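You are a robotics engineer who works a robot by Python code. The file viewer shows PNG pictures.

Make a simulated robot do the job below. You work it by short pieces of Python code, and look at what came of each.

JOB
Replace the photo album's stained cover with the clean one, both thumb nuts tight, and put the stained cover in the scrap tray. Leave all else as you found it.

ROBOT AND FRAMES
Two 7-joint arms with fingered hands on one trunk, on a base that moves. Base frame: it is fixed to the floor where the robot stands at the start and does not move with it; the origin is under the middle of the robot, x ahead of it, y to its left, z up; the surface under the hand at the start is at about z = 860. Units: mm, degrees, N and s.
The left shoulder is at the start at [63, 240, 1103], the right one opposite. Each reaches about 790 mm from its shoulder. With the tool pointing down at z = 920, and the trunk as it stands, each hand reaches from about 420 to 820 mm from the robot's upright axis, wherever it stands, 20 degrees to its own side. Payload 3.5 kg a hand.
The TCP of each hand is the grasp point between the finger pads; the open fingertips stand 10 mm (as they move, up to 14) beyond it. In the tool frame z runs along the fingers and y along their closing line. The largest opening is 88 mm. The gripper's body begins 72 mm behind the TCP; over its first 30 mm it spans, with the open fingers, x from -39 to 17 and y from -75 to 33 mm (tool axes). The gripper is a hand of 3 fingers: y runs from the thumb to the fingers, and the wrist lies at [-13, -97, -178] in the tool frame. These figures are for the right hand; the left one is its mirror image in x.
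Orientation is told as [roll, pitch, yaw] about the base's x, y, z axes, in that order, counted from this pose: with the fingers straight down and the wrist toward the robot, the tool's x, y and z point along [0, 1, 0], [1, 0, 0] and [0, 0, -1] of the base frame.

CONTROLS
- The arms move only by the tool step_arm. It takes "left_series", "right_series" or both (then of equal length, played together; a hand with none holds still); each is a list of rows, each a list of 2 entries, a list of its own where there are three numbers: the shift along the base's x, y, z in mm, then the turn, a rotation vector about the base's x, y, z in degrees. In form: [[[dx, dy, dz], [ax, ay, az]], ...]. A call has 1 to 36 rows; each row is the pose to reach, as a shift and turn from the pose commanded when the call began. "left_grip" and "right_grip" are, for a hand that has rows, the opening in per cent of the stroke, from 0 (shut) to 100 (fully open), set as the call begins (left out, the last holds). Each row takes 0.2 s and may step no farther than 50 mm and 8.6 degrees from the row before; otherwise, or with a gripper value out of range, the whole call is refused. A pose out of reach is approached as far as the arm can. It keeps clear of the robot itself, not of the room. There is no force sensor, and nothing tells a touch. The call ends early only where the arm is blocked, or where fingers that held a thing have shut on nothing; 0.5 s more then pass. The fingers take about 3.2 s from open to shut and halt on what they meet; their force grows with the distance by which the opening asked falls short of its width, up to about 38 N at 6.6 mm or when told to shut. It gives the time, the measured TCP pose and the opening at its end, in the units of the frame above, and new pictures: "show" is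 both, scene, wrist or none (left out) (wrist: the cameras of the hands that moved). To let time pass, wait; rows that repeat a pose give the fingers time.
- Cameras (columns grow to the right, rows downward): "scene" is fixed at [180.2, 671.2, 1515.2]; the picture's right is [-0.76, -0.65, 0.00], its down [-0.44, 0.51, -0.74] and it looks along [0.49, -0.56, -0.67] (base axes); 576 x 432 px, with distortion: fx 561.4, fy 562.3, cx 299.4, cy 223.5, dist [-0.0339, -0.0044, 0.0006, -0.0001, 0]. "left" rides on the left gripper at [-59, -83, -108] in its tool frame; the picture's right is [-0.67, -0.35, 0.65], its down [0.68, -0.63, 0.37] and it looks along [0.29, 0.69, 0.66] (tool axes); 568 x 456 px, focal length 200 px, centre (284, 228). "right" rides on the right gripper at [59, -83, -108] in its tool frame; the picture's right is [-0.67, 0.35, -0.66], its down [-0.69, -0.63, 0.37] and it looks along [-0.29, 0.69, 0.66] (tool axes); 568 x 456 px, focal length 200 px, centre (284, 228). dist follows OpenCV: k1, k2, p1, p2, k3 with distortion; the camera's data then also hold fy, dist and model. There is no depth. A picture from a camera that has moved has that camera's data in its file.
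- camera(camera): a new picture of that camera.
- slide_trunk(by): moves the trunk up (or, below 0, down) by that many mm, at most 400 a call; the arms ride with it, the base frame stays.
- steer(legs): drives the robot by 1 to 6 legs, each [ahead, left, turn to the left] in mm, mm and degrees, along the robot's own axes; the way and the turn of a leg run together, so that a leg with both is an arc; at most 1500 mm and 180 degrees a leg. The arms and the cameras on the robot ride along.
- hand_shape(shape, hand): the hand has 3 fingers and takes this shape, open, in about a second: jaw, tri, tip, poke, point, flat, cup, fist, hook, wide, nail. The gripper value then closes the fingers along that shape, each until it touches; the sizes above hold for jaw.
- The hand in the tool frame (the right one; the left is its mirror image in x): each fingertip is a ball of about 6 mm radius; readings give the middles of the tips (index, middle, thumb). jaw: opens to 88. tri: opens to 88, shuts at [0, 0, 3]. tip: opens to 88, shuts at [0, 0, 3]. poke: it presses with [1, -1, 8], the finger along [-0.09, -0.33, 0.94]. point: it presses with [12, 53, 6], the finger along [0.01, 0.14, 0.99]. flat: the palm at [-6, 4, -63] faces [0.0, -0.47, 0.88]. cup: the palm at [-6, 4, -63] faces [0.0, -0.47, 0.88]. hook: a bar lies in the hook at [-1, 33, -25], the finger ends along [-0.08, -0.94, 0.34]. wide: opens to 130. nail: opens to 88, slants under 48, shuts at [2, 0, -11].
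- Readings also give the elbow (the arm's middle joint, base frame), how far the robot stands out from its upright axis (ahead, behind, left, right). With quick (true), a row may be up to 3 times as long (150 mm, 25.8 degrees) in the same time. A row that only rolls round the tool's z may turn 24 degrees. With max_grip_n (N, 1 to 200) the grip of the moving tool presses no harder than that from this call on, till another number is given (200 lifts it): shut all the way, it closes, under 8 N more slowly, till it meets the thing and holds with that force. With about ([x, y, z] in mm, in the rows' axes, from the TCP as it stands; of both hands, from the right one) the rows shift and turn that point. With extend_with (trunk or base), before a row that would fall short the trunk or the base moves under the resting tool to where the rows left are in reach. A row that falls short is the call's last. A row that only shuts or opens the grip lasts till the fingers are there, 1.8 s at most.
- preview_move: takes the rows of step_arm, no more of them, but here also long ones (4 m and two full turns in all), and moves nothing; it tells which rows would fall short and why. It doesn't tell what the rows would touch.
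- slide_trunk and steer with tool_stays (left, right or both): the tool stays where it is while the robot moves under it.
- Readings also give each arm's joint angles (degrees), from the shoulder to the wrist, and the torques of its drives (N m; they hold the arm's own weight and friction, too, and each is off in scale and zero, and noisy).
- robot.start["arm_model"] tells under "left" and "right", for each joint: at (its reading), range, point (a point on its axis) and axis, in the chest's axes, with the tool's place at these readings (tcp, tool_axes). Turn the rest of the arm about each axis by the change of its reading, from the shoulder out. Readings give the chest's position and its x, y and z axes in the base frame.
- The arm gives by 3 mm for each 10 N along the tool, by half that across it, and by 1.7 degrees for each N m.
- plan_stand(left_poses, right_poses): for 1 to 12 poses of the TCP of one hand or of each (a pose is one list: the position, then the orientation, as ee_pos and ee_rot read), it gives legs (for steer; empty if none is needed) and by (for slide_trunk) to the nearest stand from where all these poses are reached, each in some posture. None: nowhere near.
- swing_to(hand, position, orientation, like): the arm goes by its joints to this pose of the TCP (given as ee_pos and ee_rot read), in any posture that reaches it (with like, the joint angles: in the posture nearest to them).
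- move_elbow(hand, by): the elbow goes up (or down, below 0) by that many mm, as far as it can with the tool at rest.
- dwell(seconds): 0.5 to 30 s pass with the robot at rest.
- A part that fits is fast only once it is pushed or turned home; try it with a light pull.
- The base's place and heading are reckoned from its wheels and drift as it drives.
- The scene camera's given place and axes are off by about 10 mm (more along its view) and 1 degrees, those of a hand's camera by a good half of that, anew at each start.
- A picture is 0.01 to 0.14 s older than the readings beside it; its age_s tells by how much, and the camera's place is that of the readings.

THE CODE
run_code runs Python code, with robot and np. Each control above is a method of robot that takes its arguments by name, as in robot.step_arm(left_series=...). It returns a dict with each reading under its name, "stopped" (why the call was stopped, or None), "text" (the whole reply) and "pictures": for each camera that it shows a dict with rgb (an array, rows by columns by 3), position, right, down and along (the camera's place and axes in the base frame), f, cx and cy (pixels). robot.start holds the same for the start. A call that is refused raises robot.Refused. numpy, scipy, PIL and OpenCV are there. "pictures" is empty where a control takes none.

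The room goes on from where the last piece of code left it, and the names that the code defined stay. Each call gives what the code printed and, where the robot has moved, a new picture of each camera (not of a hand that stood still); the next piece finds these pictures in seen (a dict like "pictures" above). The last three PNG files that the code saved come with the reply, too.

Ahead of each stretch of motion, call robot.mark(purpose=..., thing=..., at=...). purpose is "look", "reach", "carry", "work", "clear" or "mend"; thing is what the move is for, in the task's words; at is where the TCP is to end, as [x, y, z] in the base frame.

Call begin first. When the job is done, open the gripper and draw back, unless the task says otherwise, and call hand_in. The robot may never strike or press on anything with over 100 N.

Request:
begin()

```text
The code runs in /workdir/runs/start0.
time_s: 0.0
left_ee_pos: [388.9, 403.6, 1086.1]
left_ee_rot: [0.0, 0.0, -0.1]
left_finger_gap: 87.6
left_shape: jaw
left_fingertips: [[-5.0, 48.6, 1.7], [9.1, 50.3, 2.9], [-0.3, -50.9, 1.0]]
left_joint angles: [-9.4, 90.6, 54.1, 123.4, 123.4, -104.4, 64.8]
left_joint torques: [2.88, 9.7, 5.12, -1.9, -0.14, 0.11, -0.03]
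left_elbow: [74.9, 542.6, 1126.2]
right_ee_pos: [461.3, 84.2, 1100.4]
right_ee_rot: [0.0, 0.1, -0.1]
right_finger_gap: 87.5
right_shape: jaw
right_fingertips: [[5.2, 49.2, 2.0], [-8.8, 49.3, 3.0], [0.0, -49.9, 1.5]]
right_joint angles: [137.5, 32.3, -88.4, 96.6, -118.8, 95.9, -114.7]
right_joint torques: [11.66, 5.17, 4.66, -3.56, -0.4, -0.1, -0.01]
right_elbow: [325.7, -215.5, 1315.1]
trunk travel left (down, up): [-188.0, 267.0]
robot x, y, heading: [-1.3, -0.6, 0.2]
stands out: [525.0, 230.0, 609.0, 295.0]
chest position: [30.3, 2.7, 1108.7]
chest axes: [[0.9818, -0.0004, -0.1899], [0.0, 1.0, -0.0019], [0.1899, 0.0018, 0.9818]]
at 0 s; pictures: scene, right, left
```

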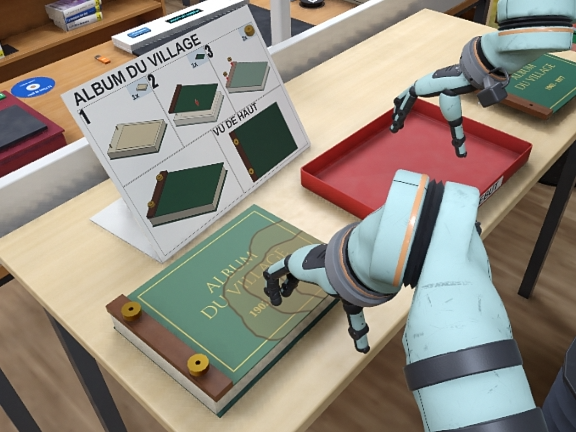

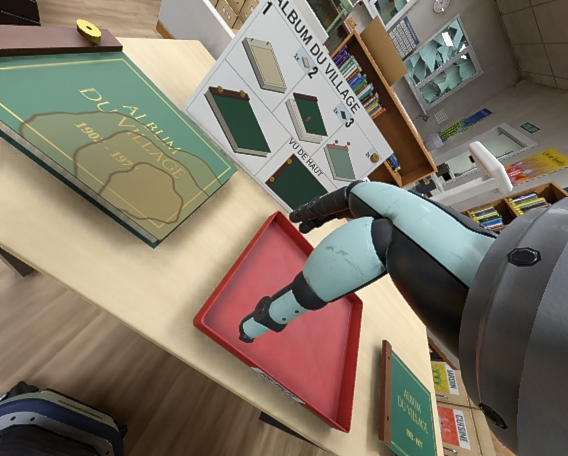

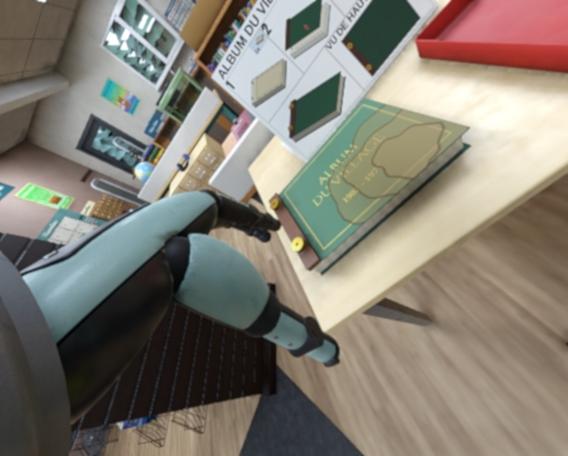

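```python
from PIL import Image
import cv2, json
S=robot.start
print(S.keys())
for k,v in S['pictures'].items():
    print(k,{a:(b if a!='rgb' else b.shape) for a,b in v.items()})
print(S['arm_model'])
def save(p,name,box=None,s=3):
    im=Image.fromarray(np.asarray(p['rgb']).astype(np.uint8))
    if box: im=im.crop(box)
    im=im.resize((int(im.width*s),int(im.height*s)),Image.LANCZOS); im.save(name)
P0=S['pictures']
for k in P0: save(P0[k],k+'.png',s=2.5)
```

```text
dict_keys(['stopped', 'text', 'time_s', 'left_ee_pos', 'left_ee_rot', 'left_finger_gap', 'left_shape', 'left_fingertips', 'left_joint angles', 'left_joint torques', 'left_elbow', 'right_ee_pos', 'right_ee_rot', 'right_finger_gap', 'right_shape', 'right_fingertips', 'right_joint angles', 'right_joint torques', 'right_elbow', 'trunk travel left (down, up)', 'robot x, y, heading', 'stands out', 'chest position', 'chest axes', 'pictures', 'arm_model'])
scene {'position': array([ 180.2,  671.2, 1515.2]), 'right': array([-0.7557, -0.6549,  0.    ]), 'down': array([-0.4396,  0.5073, -0.7413]), 'along': array([ 0.4855, -0.5602, -0.6712]), 'f': 561.4, 'cx': 299.4, 'cy': 223.5, 'fy': 562.3, 'dist': array([-0.0339, -0.0044,  0.0006, -0.0001,  0.    ]), 'model': 'radial', 'age_s': 0.069, 'rgb': (432, 576, 3)}
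right {'position': array([ 377.8,  143.3, 1210.3]), 'right': array([ 0.3486, -0.6702,  0.6551]), 'down': array([-0.63  , -0.6851, -0.3657]), 'along': array([ 0.694 , -0.2852, -0.661 ]), 'f': 200.5, 'cx': 284.0, 'cy': 228.0, 'age_s': 0.028, 'rgb': (456, 568, 3)}
left {'position': array([ 305. ,  345. , 1194.3]), 'right': array([-0.3488, -0.669 , -0.6564]), 'down': array([-0.6283,  0.6865, -0.3659]), 'along': array([ 0.6954,  0.2847, -0.6598]), 'f': 200.5, 'cx': 284.0, 'cy': 228.0, 'age_s': 0.046, 'rgb': (456, 568, 3)}
{'left': {'at': [-9.37, 90.56, 54.09, 123.43, 123.36, -104.38, 64.84], 'range': [[-66.0, 170.0], [-23.0, 147.0], [-147.0, 147.0], [2.0, 144.0], [-164.0, 164.0], [-164.0, 164.0], [-172.0, 172.0]], 'point': [[36.7, 171.0, 1.1], [33.5, 238.3, 1.5], [29.2, 328.5, 2.8], [39.6, 539.7, 26.6], [105.7, 515.5, 91.7], [224.8, 412.1, 205.4], [265.7, 412.2, 168.6]], 'axis': [[0.0011, -0.9548, -0.2973], [0.9871, 0.0488, -0.1528], [0.047, -0.9988, -0.0152], [0.7095, 0.0441, -0.7034], [-0.6127, 0.5317, -0.5847], [-0.8961, -0.3668, -0.2498], [-0.7438, -0.0018, 0.6684]], 'slides': [False, False, False, False, False, False, False], 'tcp': [354.0, 399.9, 49.4], 'tool_axes': [[0.0005, 1.0, 0.0033], [0.9815, -0.0012, 0.1917], [0.1917, 0.0031, -0.9814]]}, 'right': {'at': [137.47, 32.32, -88.36, 96.65, -118.81, 95.89, -114.7], 'range': [[-66.0, 170.0], [-23.0, 147.0], [-147.0, 147.0], [2.0, 144.0], [-164.0, 164.0], [-164.0, 164.0], [-172.0, 172.0]], 'point': [[36.9, -175.1, 0.5], [50.2, -232.3, 33.4], [109.0, -235.9, 101.9], [250.6, -216.0, 259.5], [277.0, -124.0, 265.6], [292.3, 67.0, 232.9], [333.2, 67.2, 196.2]], 'axis': [[-0.0005, -0.9559, 0.2938], [0.7387, -0.1983, -0.6442], [0.6505, -0.0403, 0.7584], [-0.7435, 0.1702, 0.6467], [0.0788, 0.9826, -0.168], [-0.1541, 0.3643, -0.9184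], [0.7437, 0.0023, -0.6685]], 'slides': [False, False, False, False, False, False, False], 'tcp': [421.5, 80.2, 77.0], 'tool_axes': [[-0.0005, 1.0, 0.0028], [0.9815, -0.0001, 0.1916], [0.1916, 0.0029, -0.9815]]}}
at 0 s; pictures: scene.png, right.png, left.png
```

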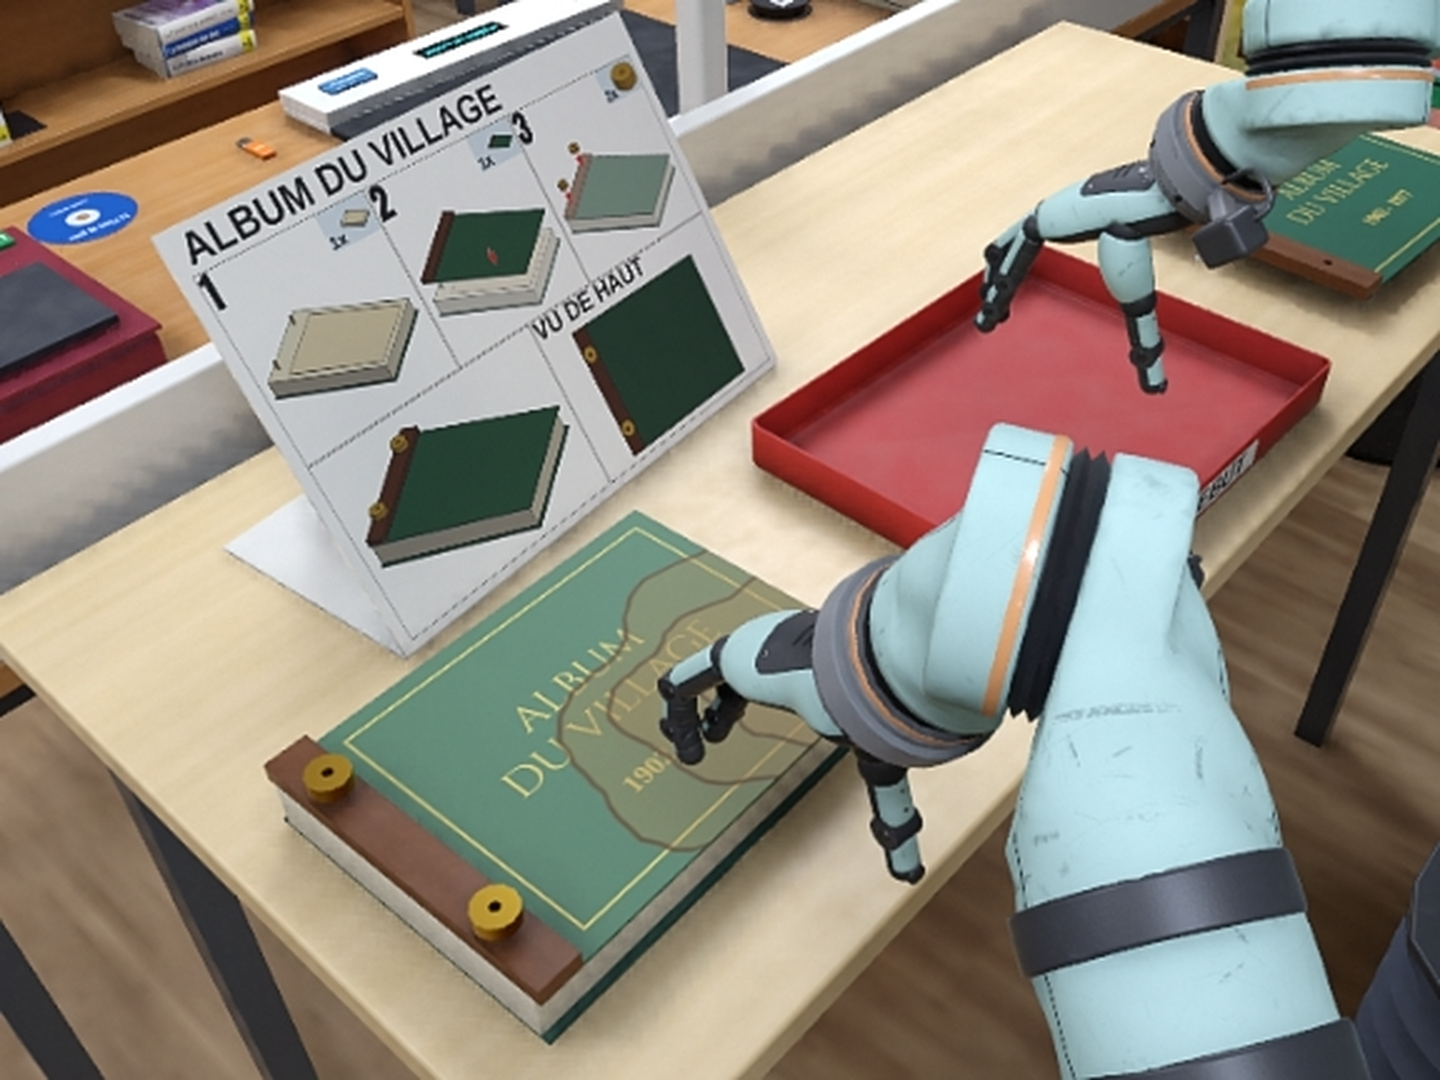

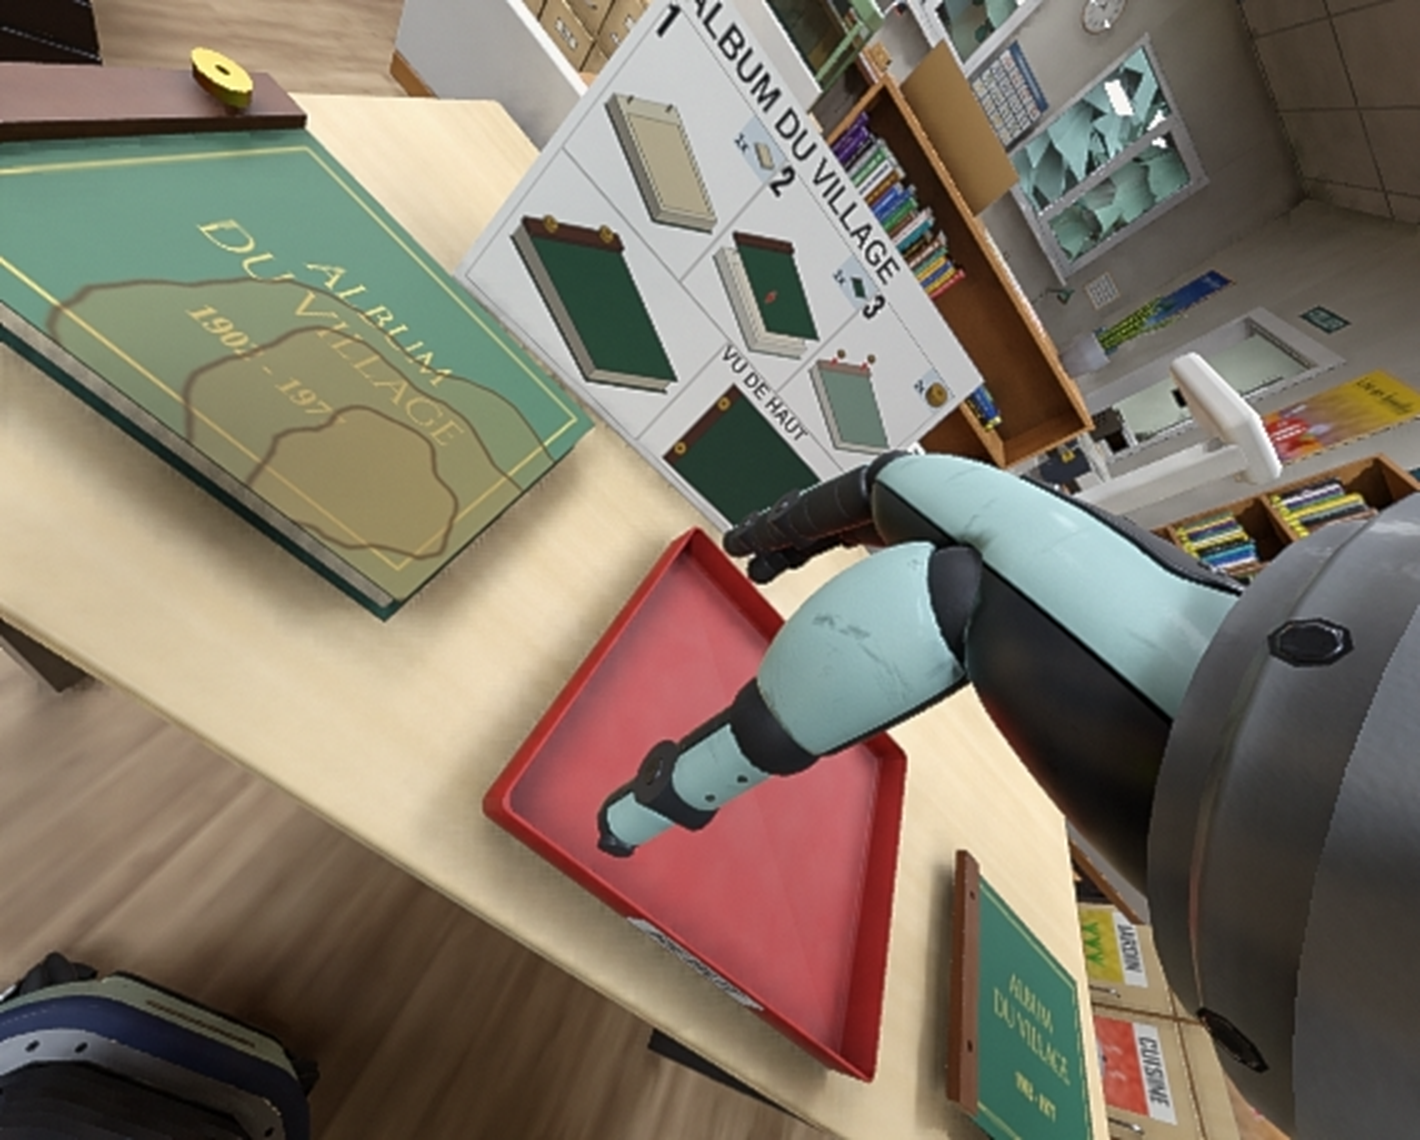

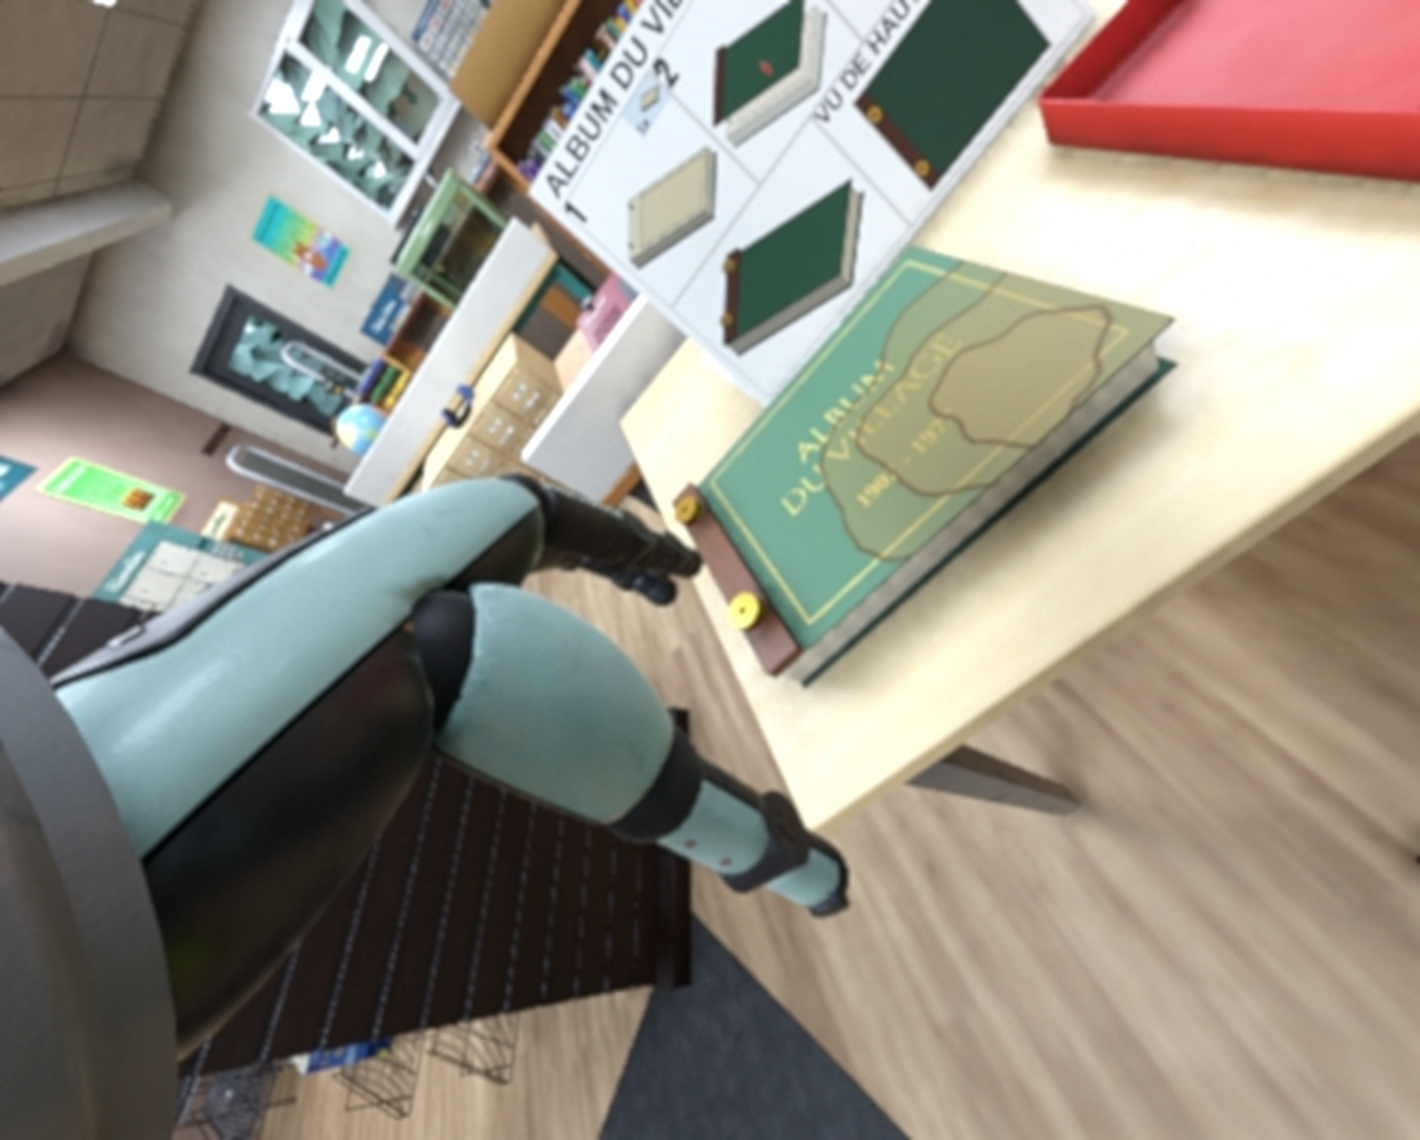

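```python
def grab(cam,n=6):
    ims=[]
    for i in range(n):
        p=robot.camera(camera=cam)['pictures'][cam]
        ims.append(np.asarray(p['rgb']).astype(np.float32))
    q=dict(p); q['rgb']=np.clip(np.mean(ims,0)+0.5,0,255).astype(np.uint8)
    return q
A={k:grab(k) for k in ['scene','left','right']}
save(A['scene'],'a.png',(55,0,315,270),5)
save(A['scene'],'b.png',(95,280,255,425),8)
save(A['scene'],'c.png',(456,30,576,150),10)
for k in A: print(k,A[k]['position'],A[k]['right'])
```

```text
scene [ 180.2  671.2 1515.2] [-0.7557 -0.6549  0.    ]
left [ 305.   345.  1194.3] [-0.3488 -0.669  -0.6564]
right [ 377.8  143.3 1210.3] [ 0.3486 -0.6702  0.6551]
at 0 s; pictures: a.png, b.png, c.png
```

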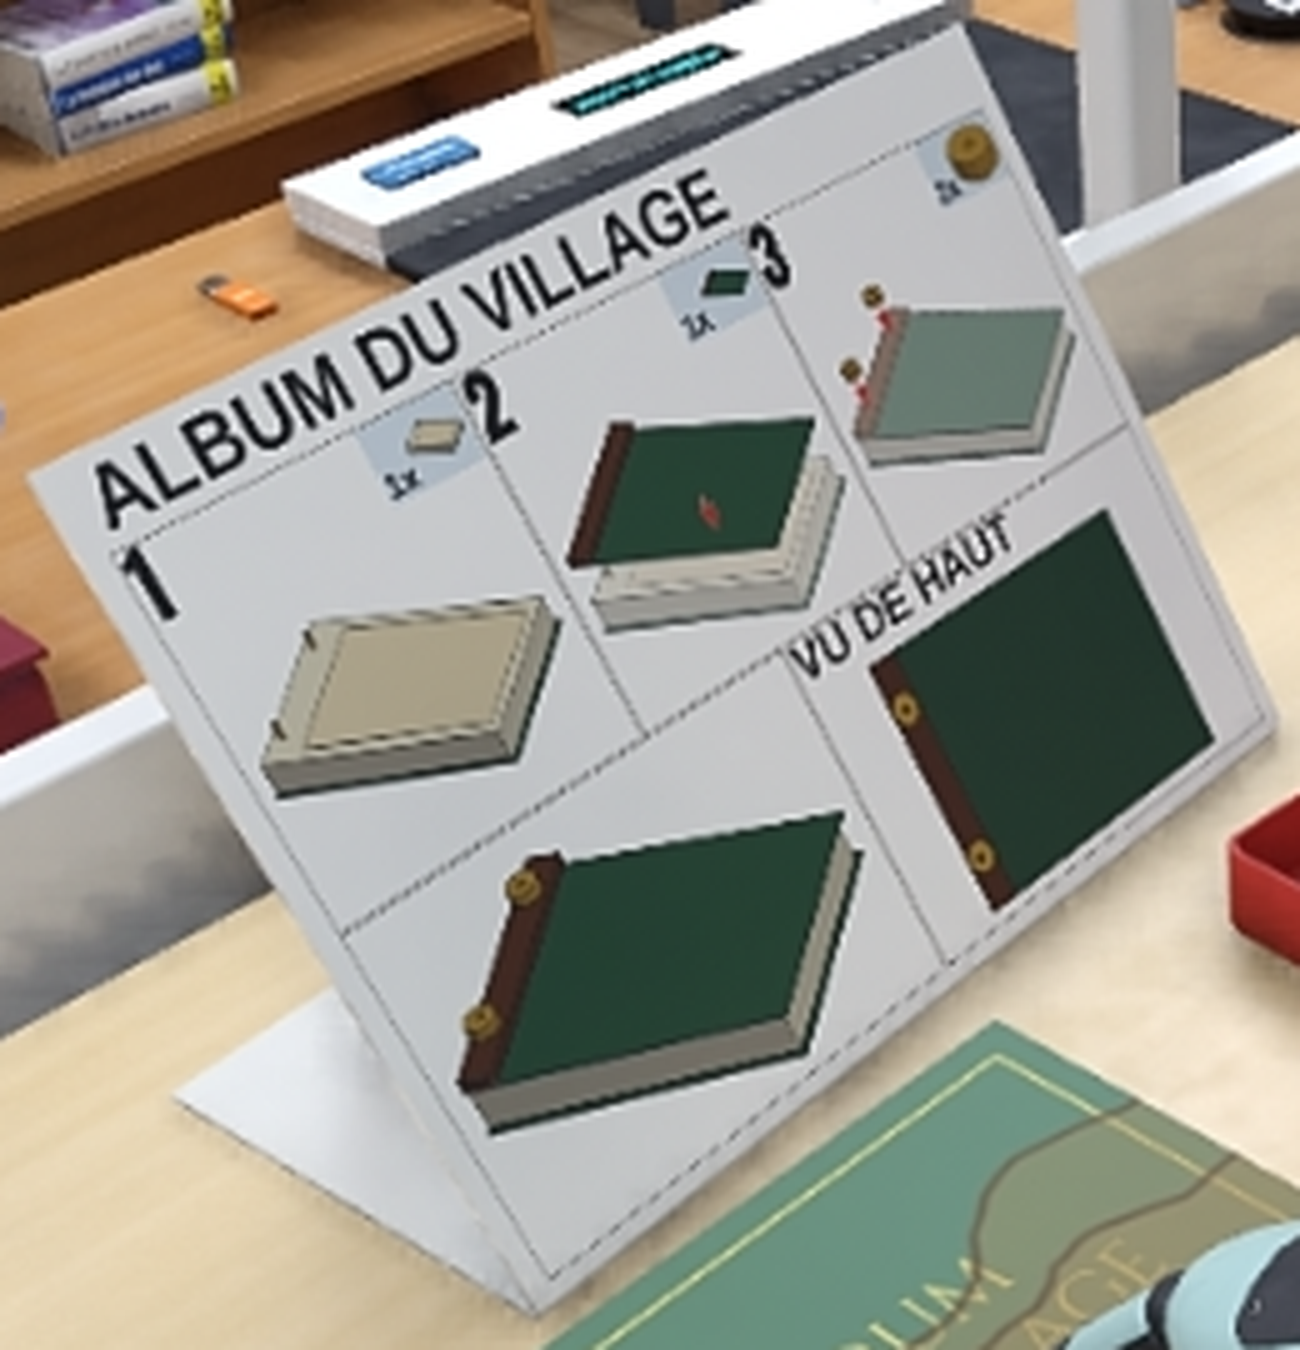

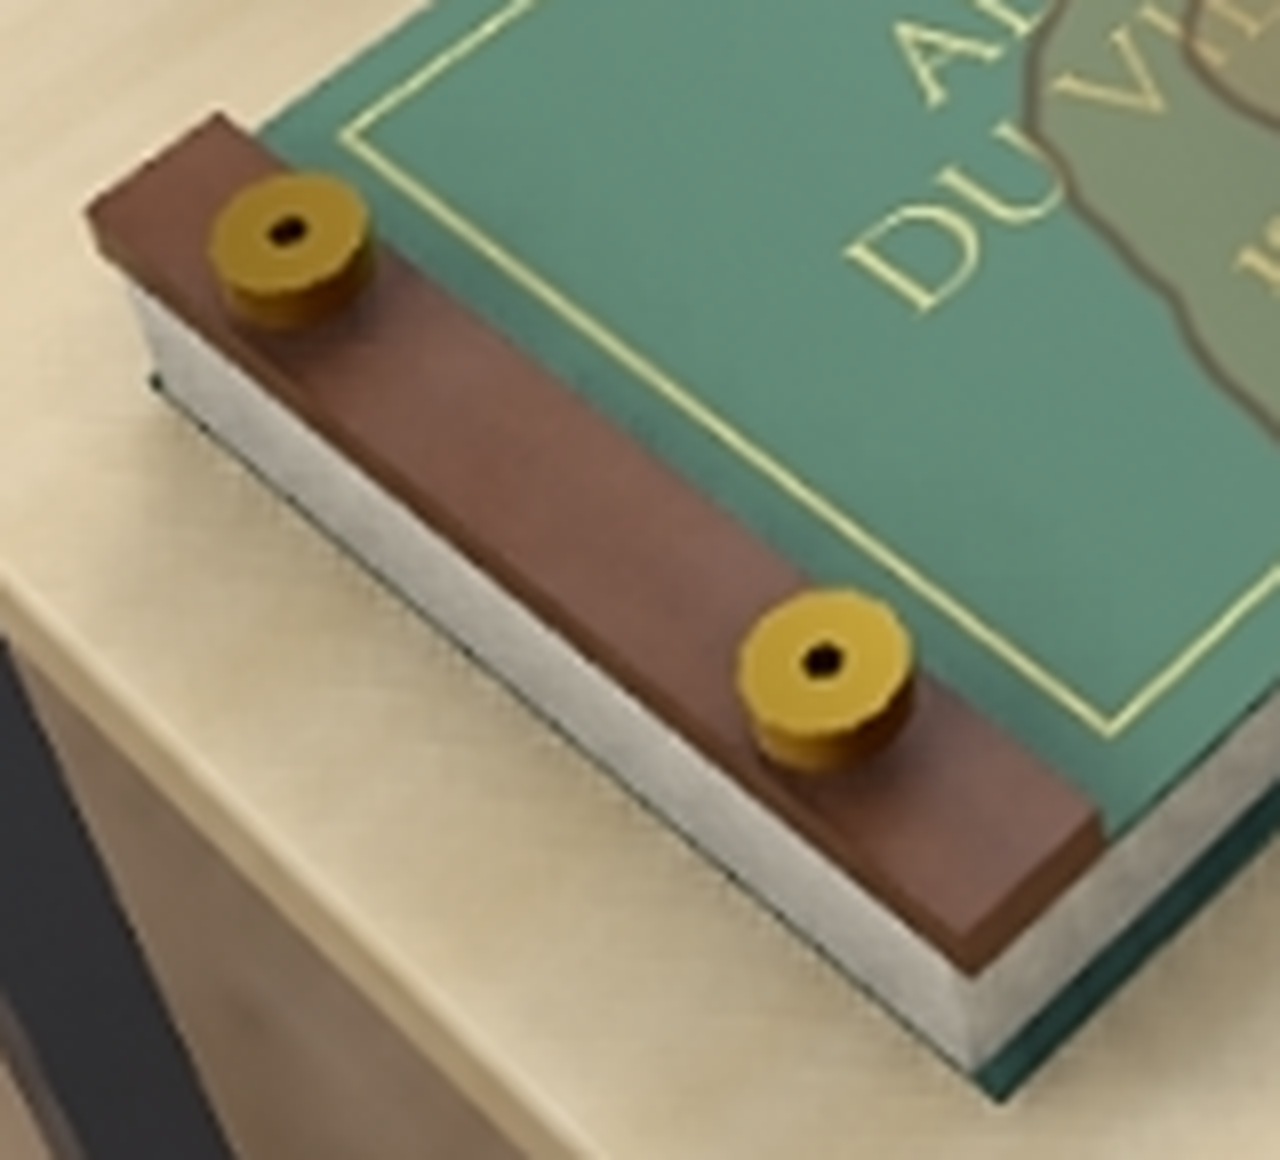

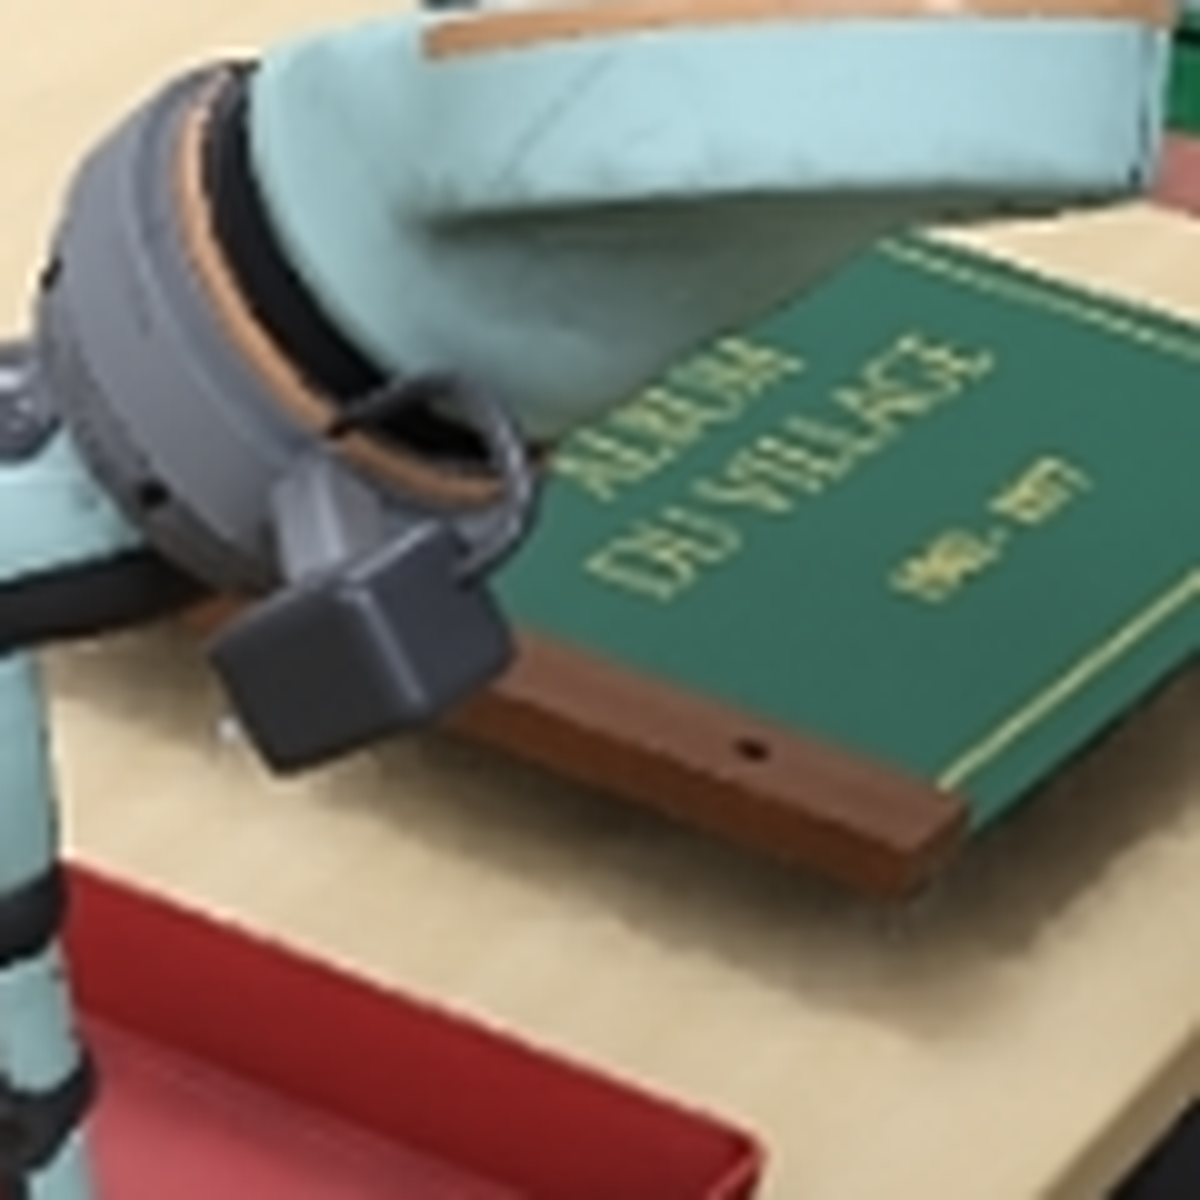

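```python
def grid(p,name,box,s,step=10,pts=None):
    im=Image.fromarray(np.asarray(p['rgb']).astype(np.uint8)).crop(box)
    im=np.array(im.resize((im.width*s,im.height*s),Image.BICUBIC))
    x0,y0,x1,y1=box
    # pixel centre u is at (u-x0+0.5)*s
    for u in range(int(np.ceil(x0/step))*step,x1,step):
        X=int((u-x0+0.5)*s); cv2.line(im,(X,0),(X,8),(255,0,0),1); cv2.putText(im,str(u),(X-12,20),0,0.4,(255,0,0),1)
    for v in range(int(np.ceil(y0/step))*step,y1,step):
        Y=int((v-y0+0.5)*s); cv2.line(im,(0,Y),(8,Y),(255,0,0),1); cv2.putText(im,str(v),(10,Y+4),0,0.4,(255,0,0),1)
    for u in range(int(np.ceil(x0/step))*step,x1,step):
        for v in range(int(np.ceil(y0/step))*step,y1,step):
            cv2.circle(im,(int((u-x0+0.5)*s),int((v-y0+0.5)*s)),1,(255,0,255),-1)
    if pts is not None:
        for (u,v) in pts:
            cv2.drawMarker(im,(int((u-x0+0.5)*s),int((v-y0+0.5)*s)),(0,255,255),cv2.MARKER_CROSS,11,1)
    Image.fromarray(im).save(name)
grid(A['right'],'a.png',(0,0,250,260),5)
grid(A['left'],'b.png',(240,80,490,290),5)
grid(A['right'],'c.png',(330,320,460,456),9)
```

```text
at 0 s; pictures: a.png, b.png, c.png
```

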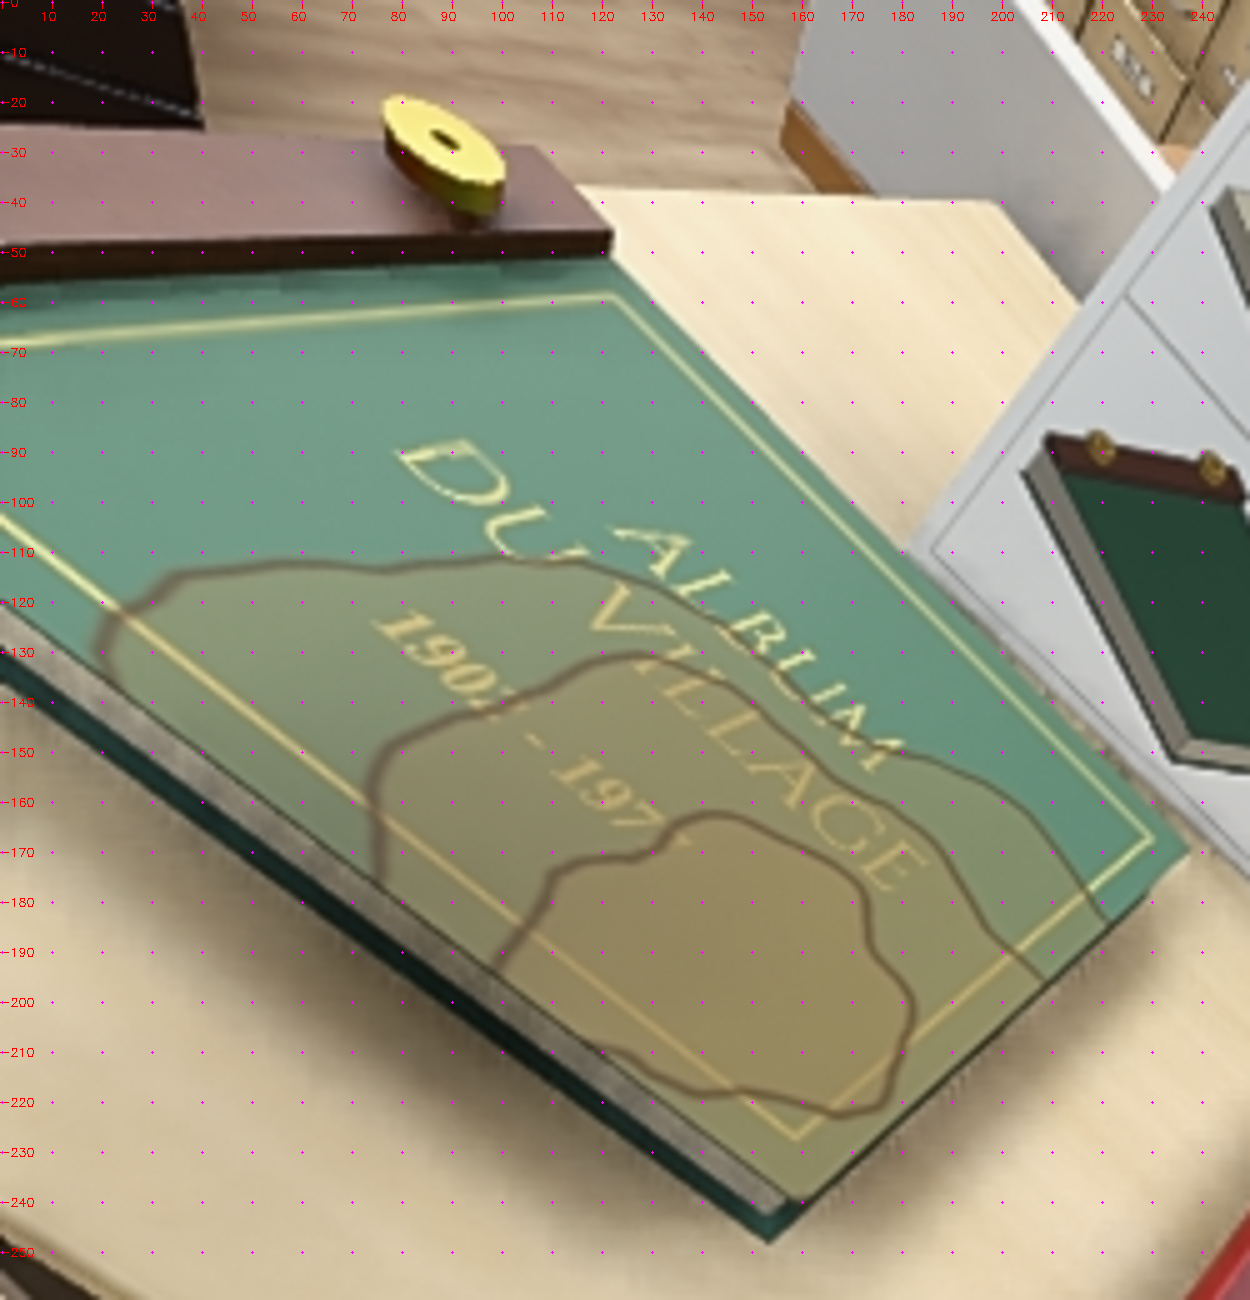

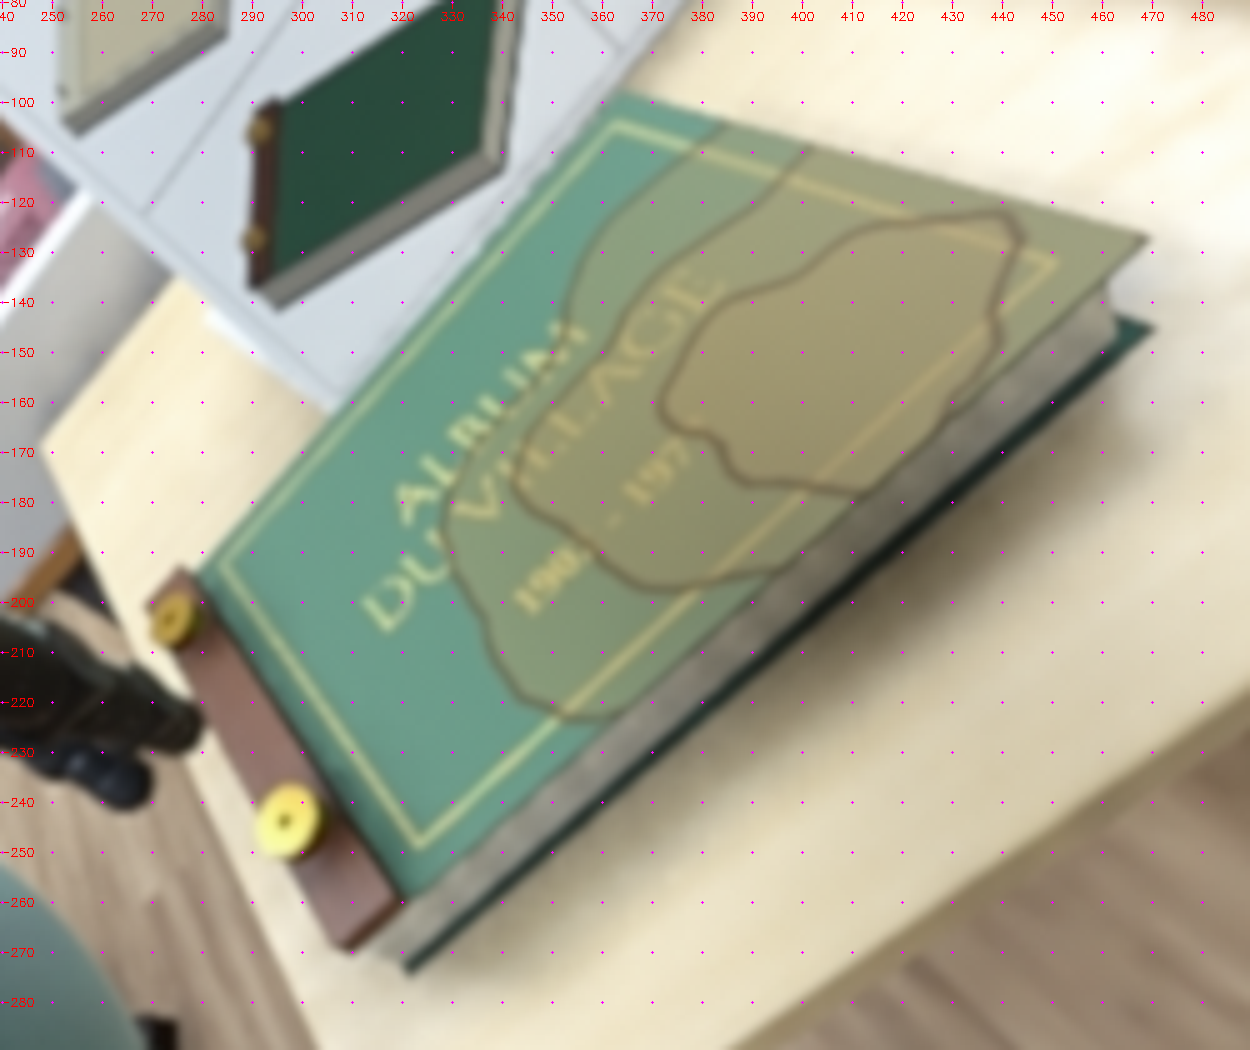

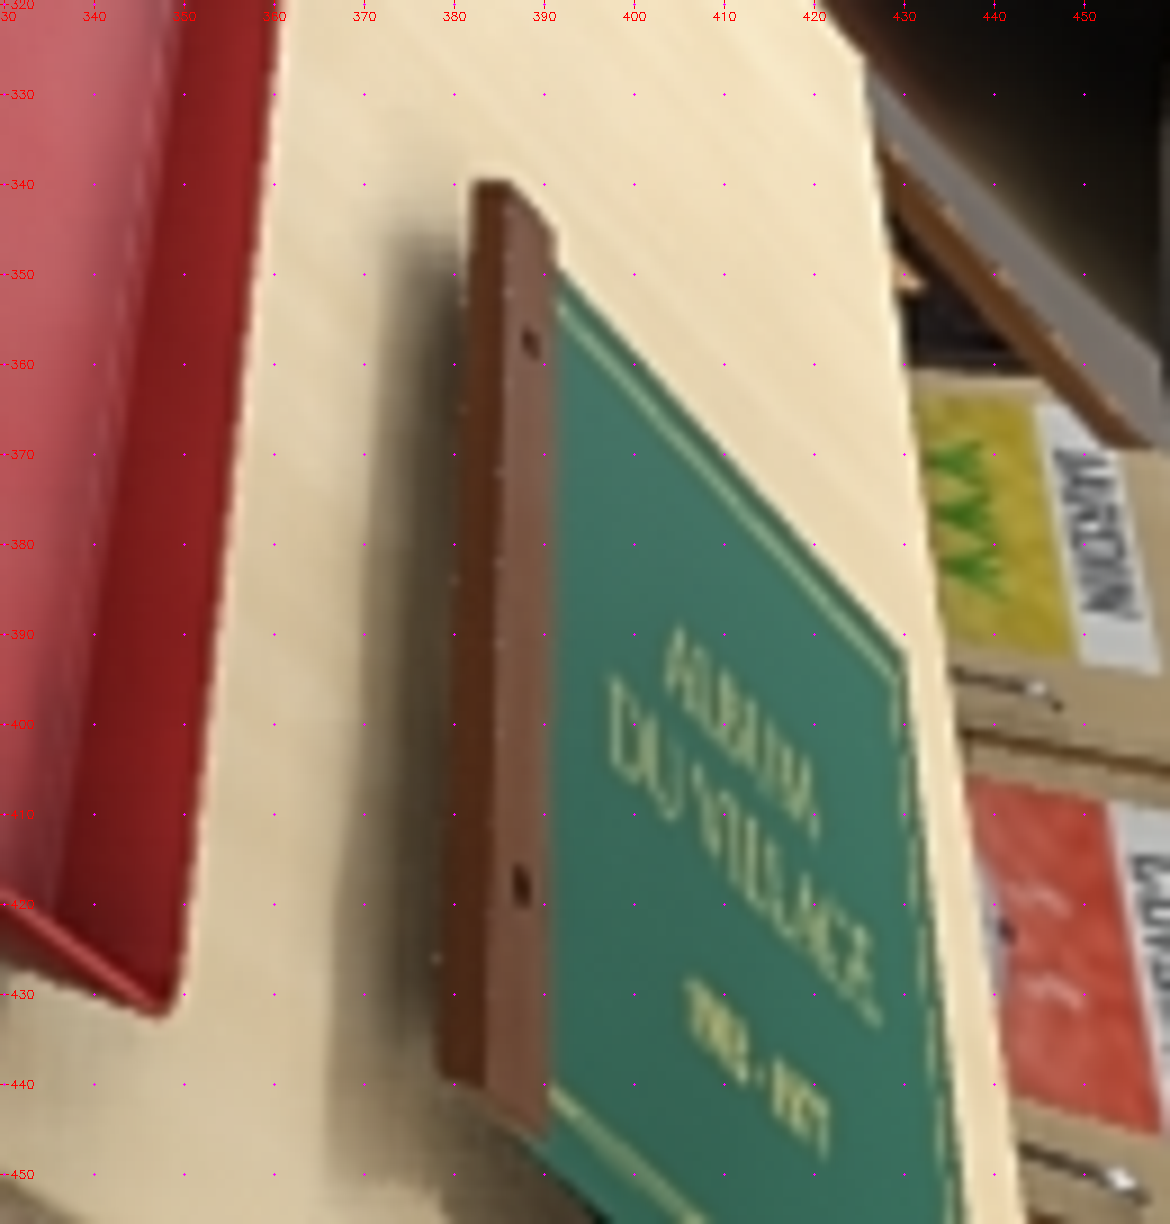

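```python
grid(A['scene'],'a.png',(95,190,345,430),5)
grid(A['scene'],'b.png',(290,30,576,240),4)
grid(A['right'],'c.png',(180,170,380,440),5)
```

```text
at 0 s; pictures: a.png, b.png, c.png
```

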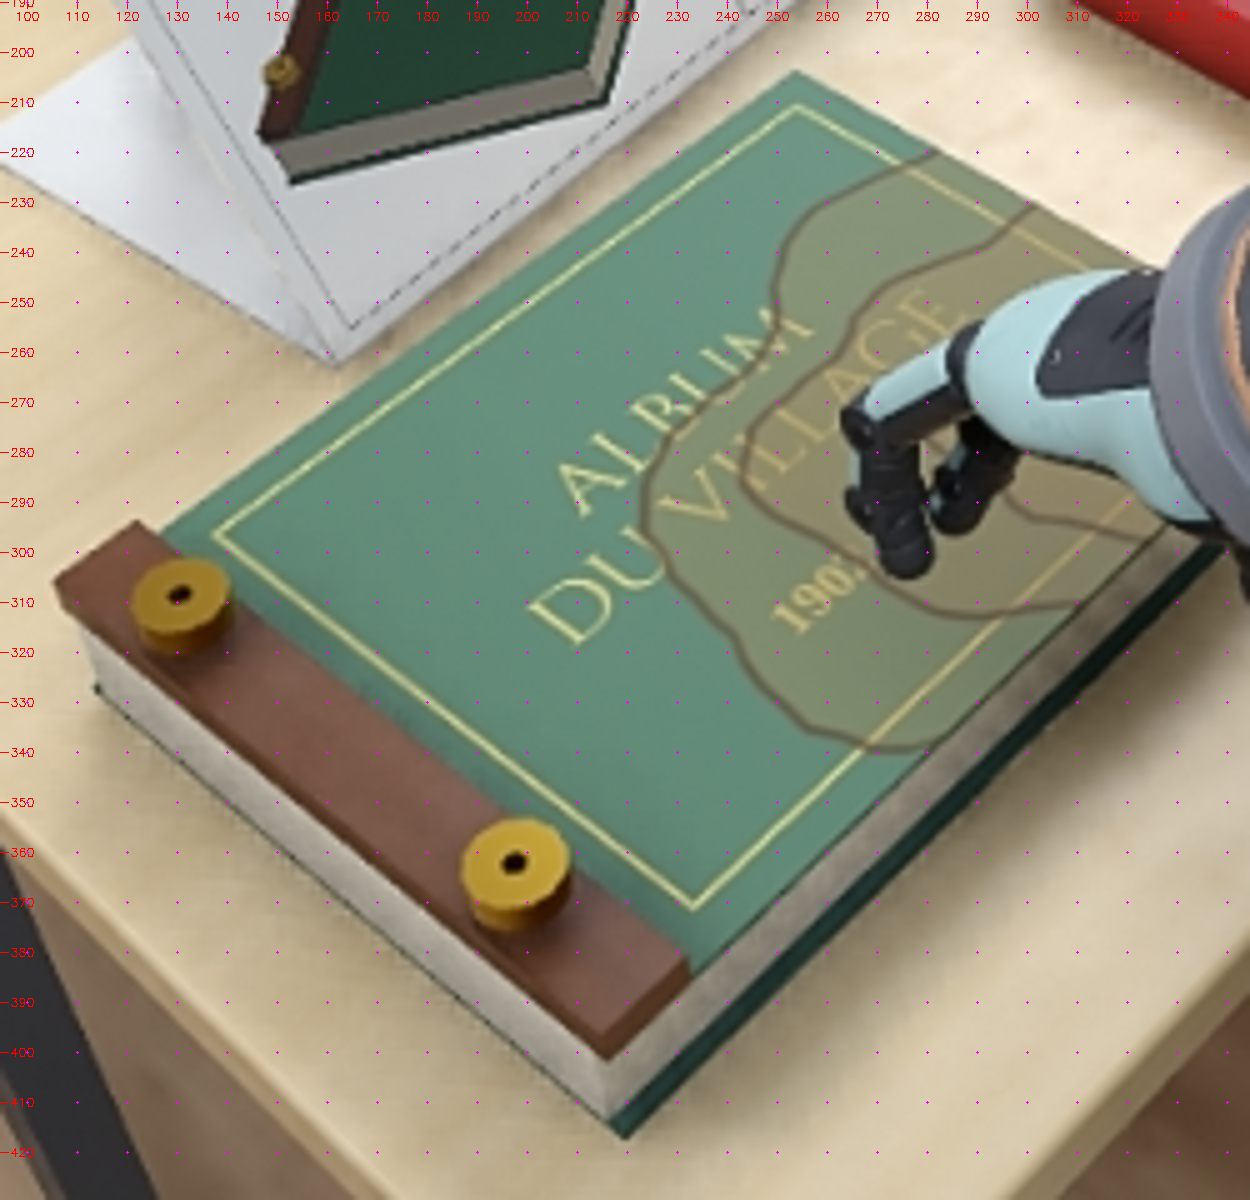

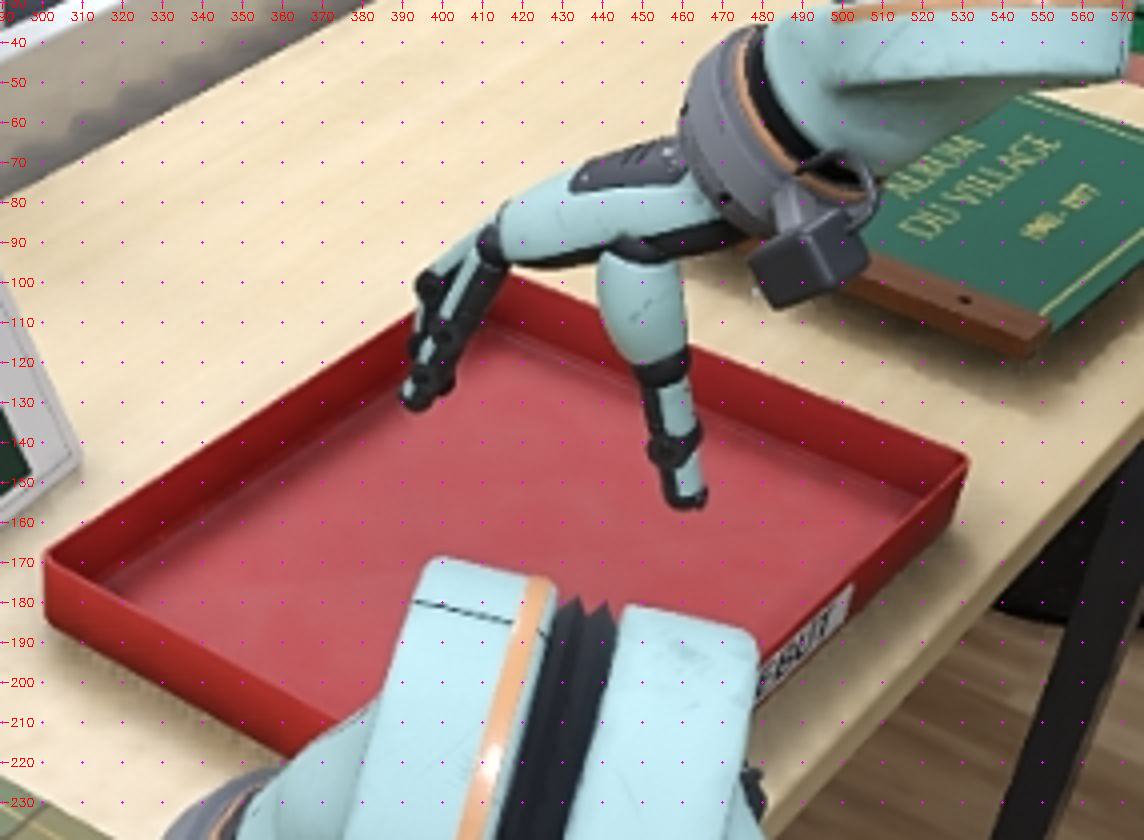

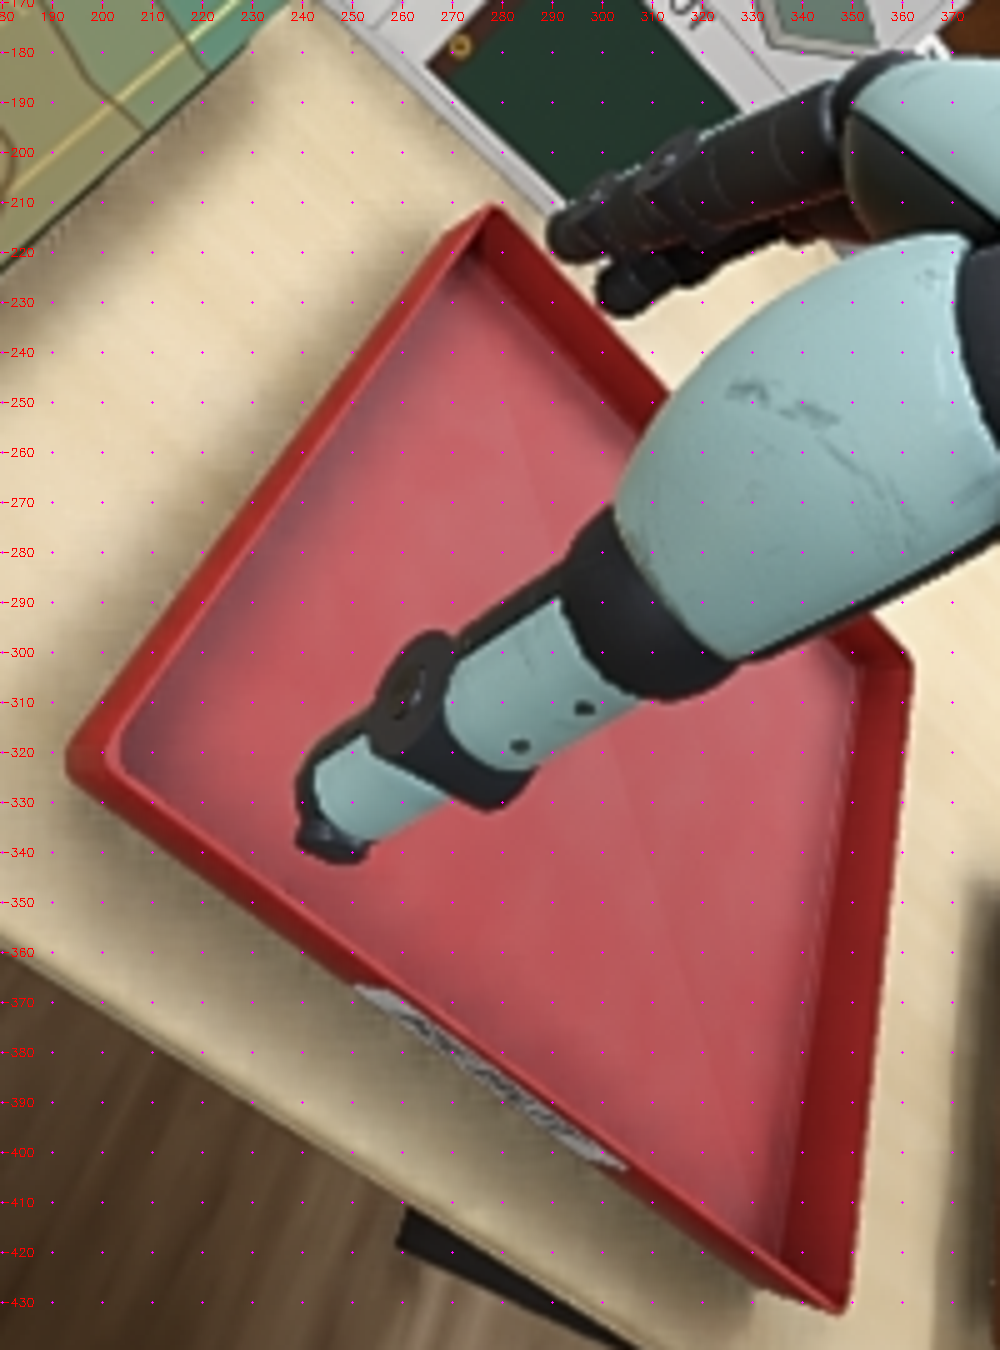

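```python
grid(A['scene'],'a.png',(55,0,315,270),5)
grid(A['left'],'b.png',(200,0,480,180),5)
grid(A['right'],'c.png',(170,0,410,220),5)
```

```text
at 0 s; pictures: a.png, b.png, c.png
```

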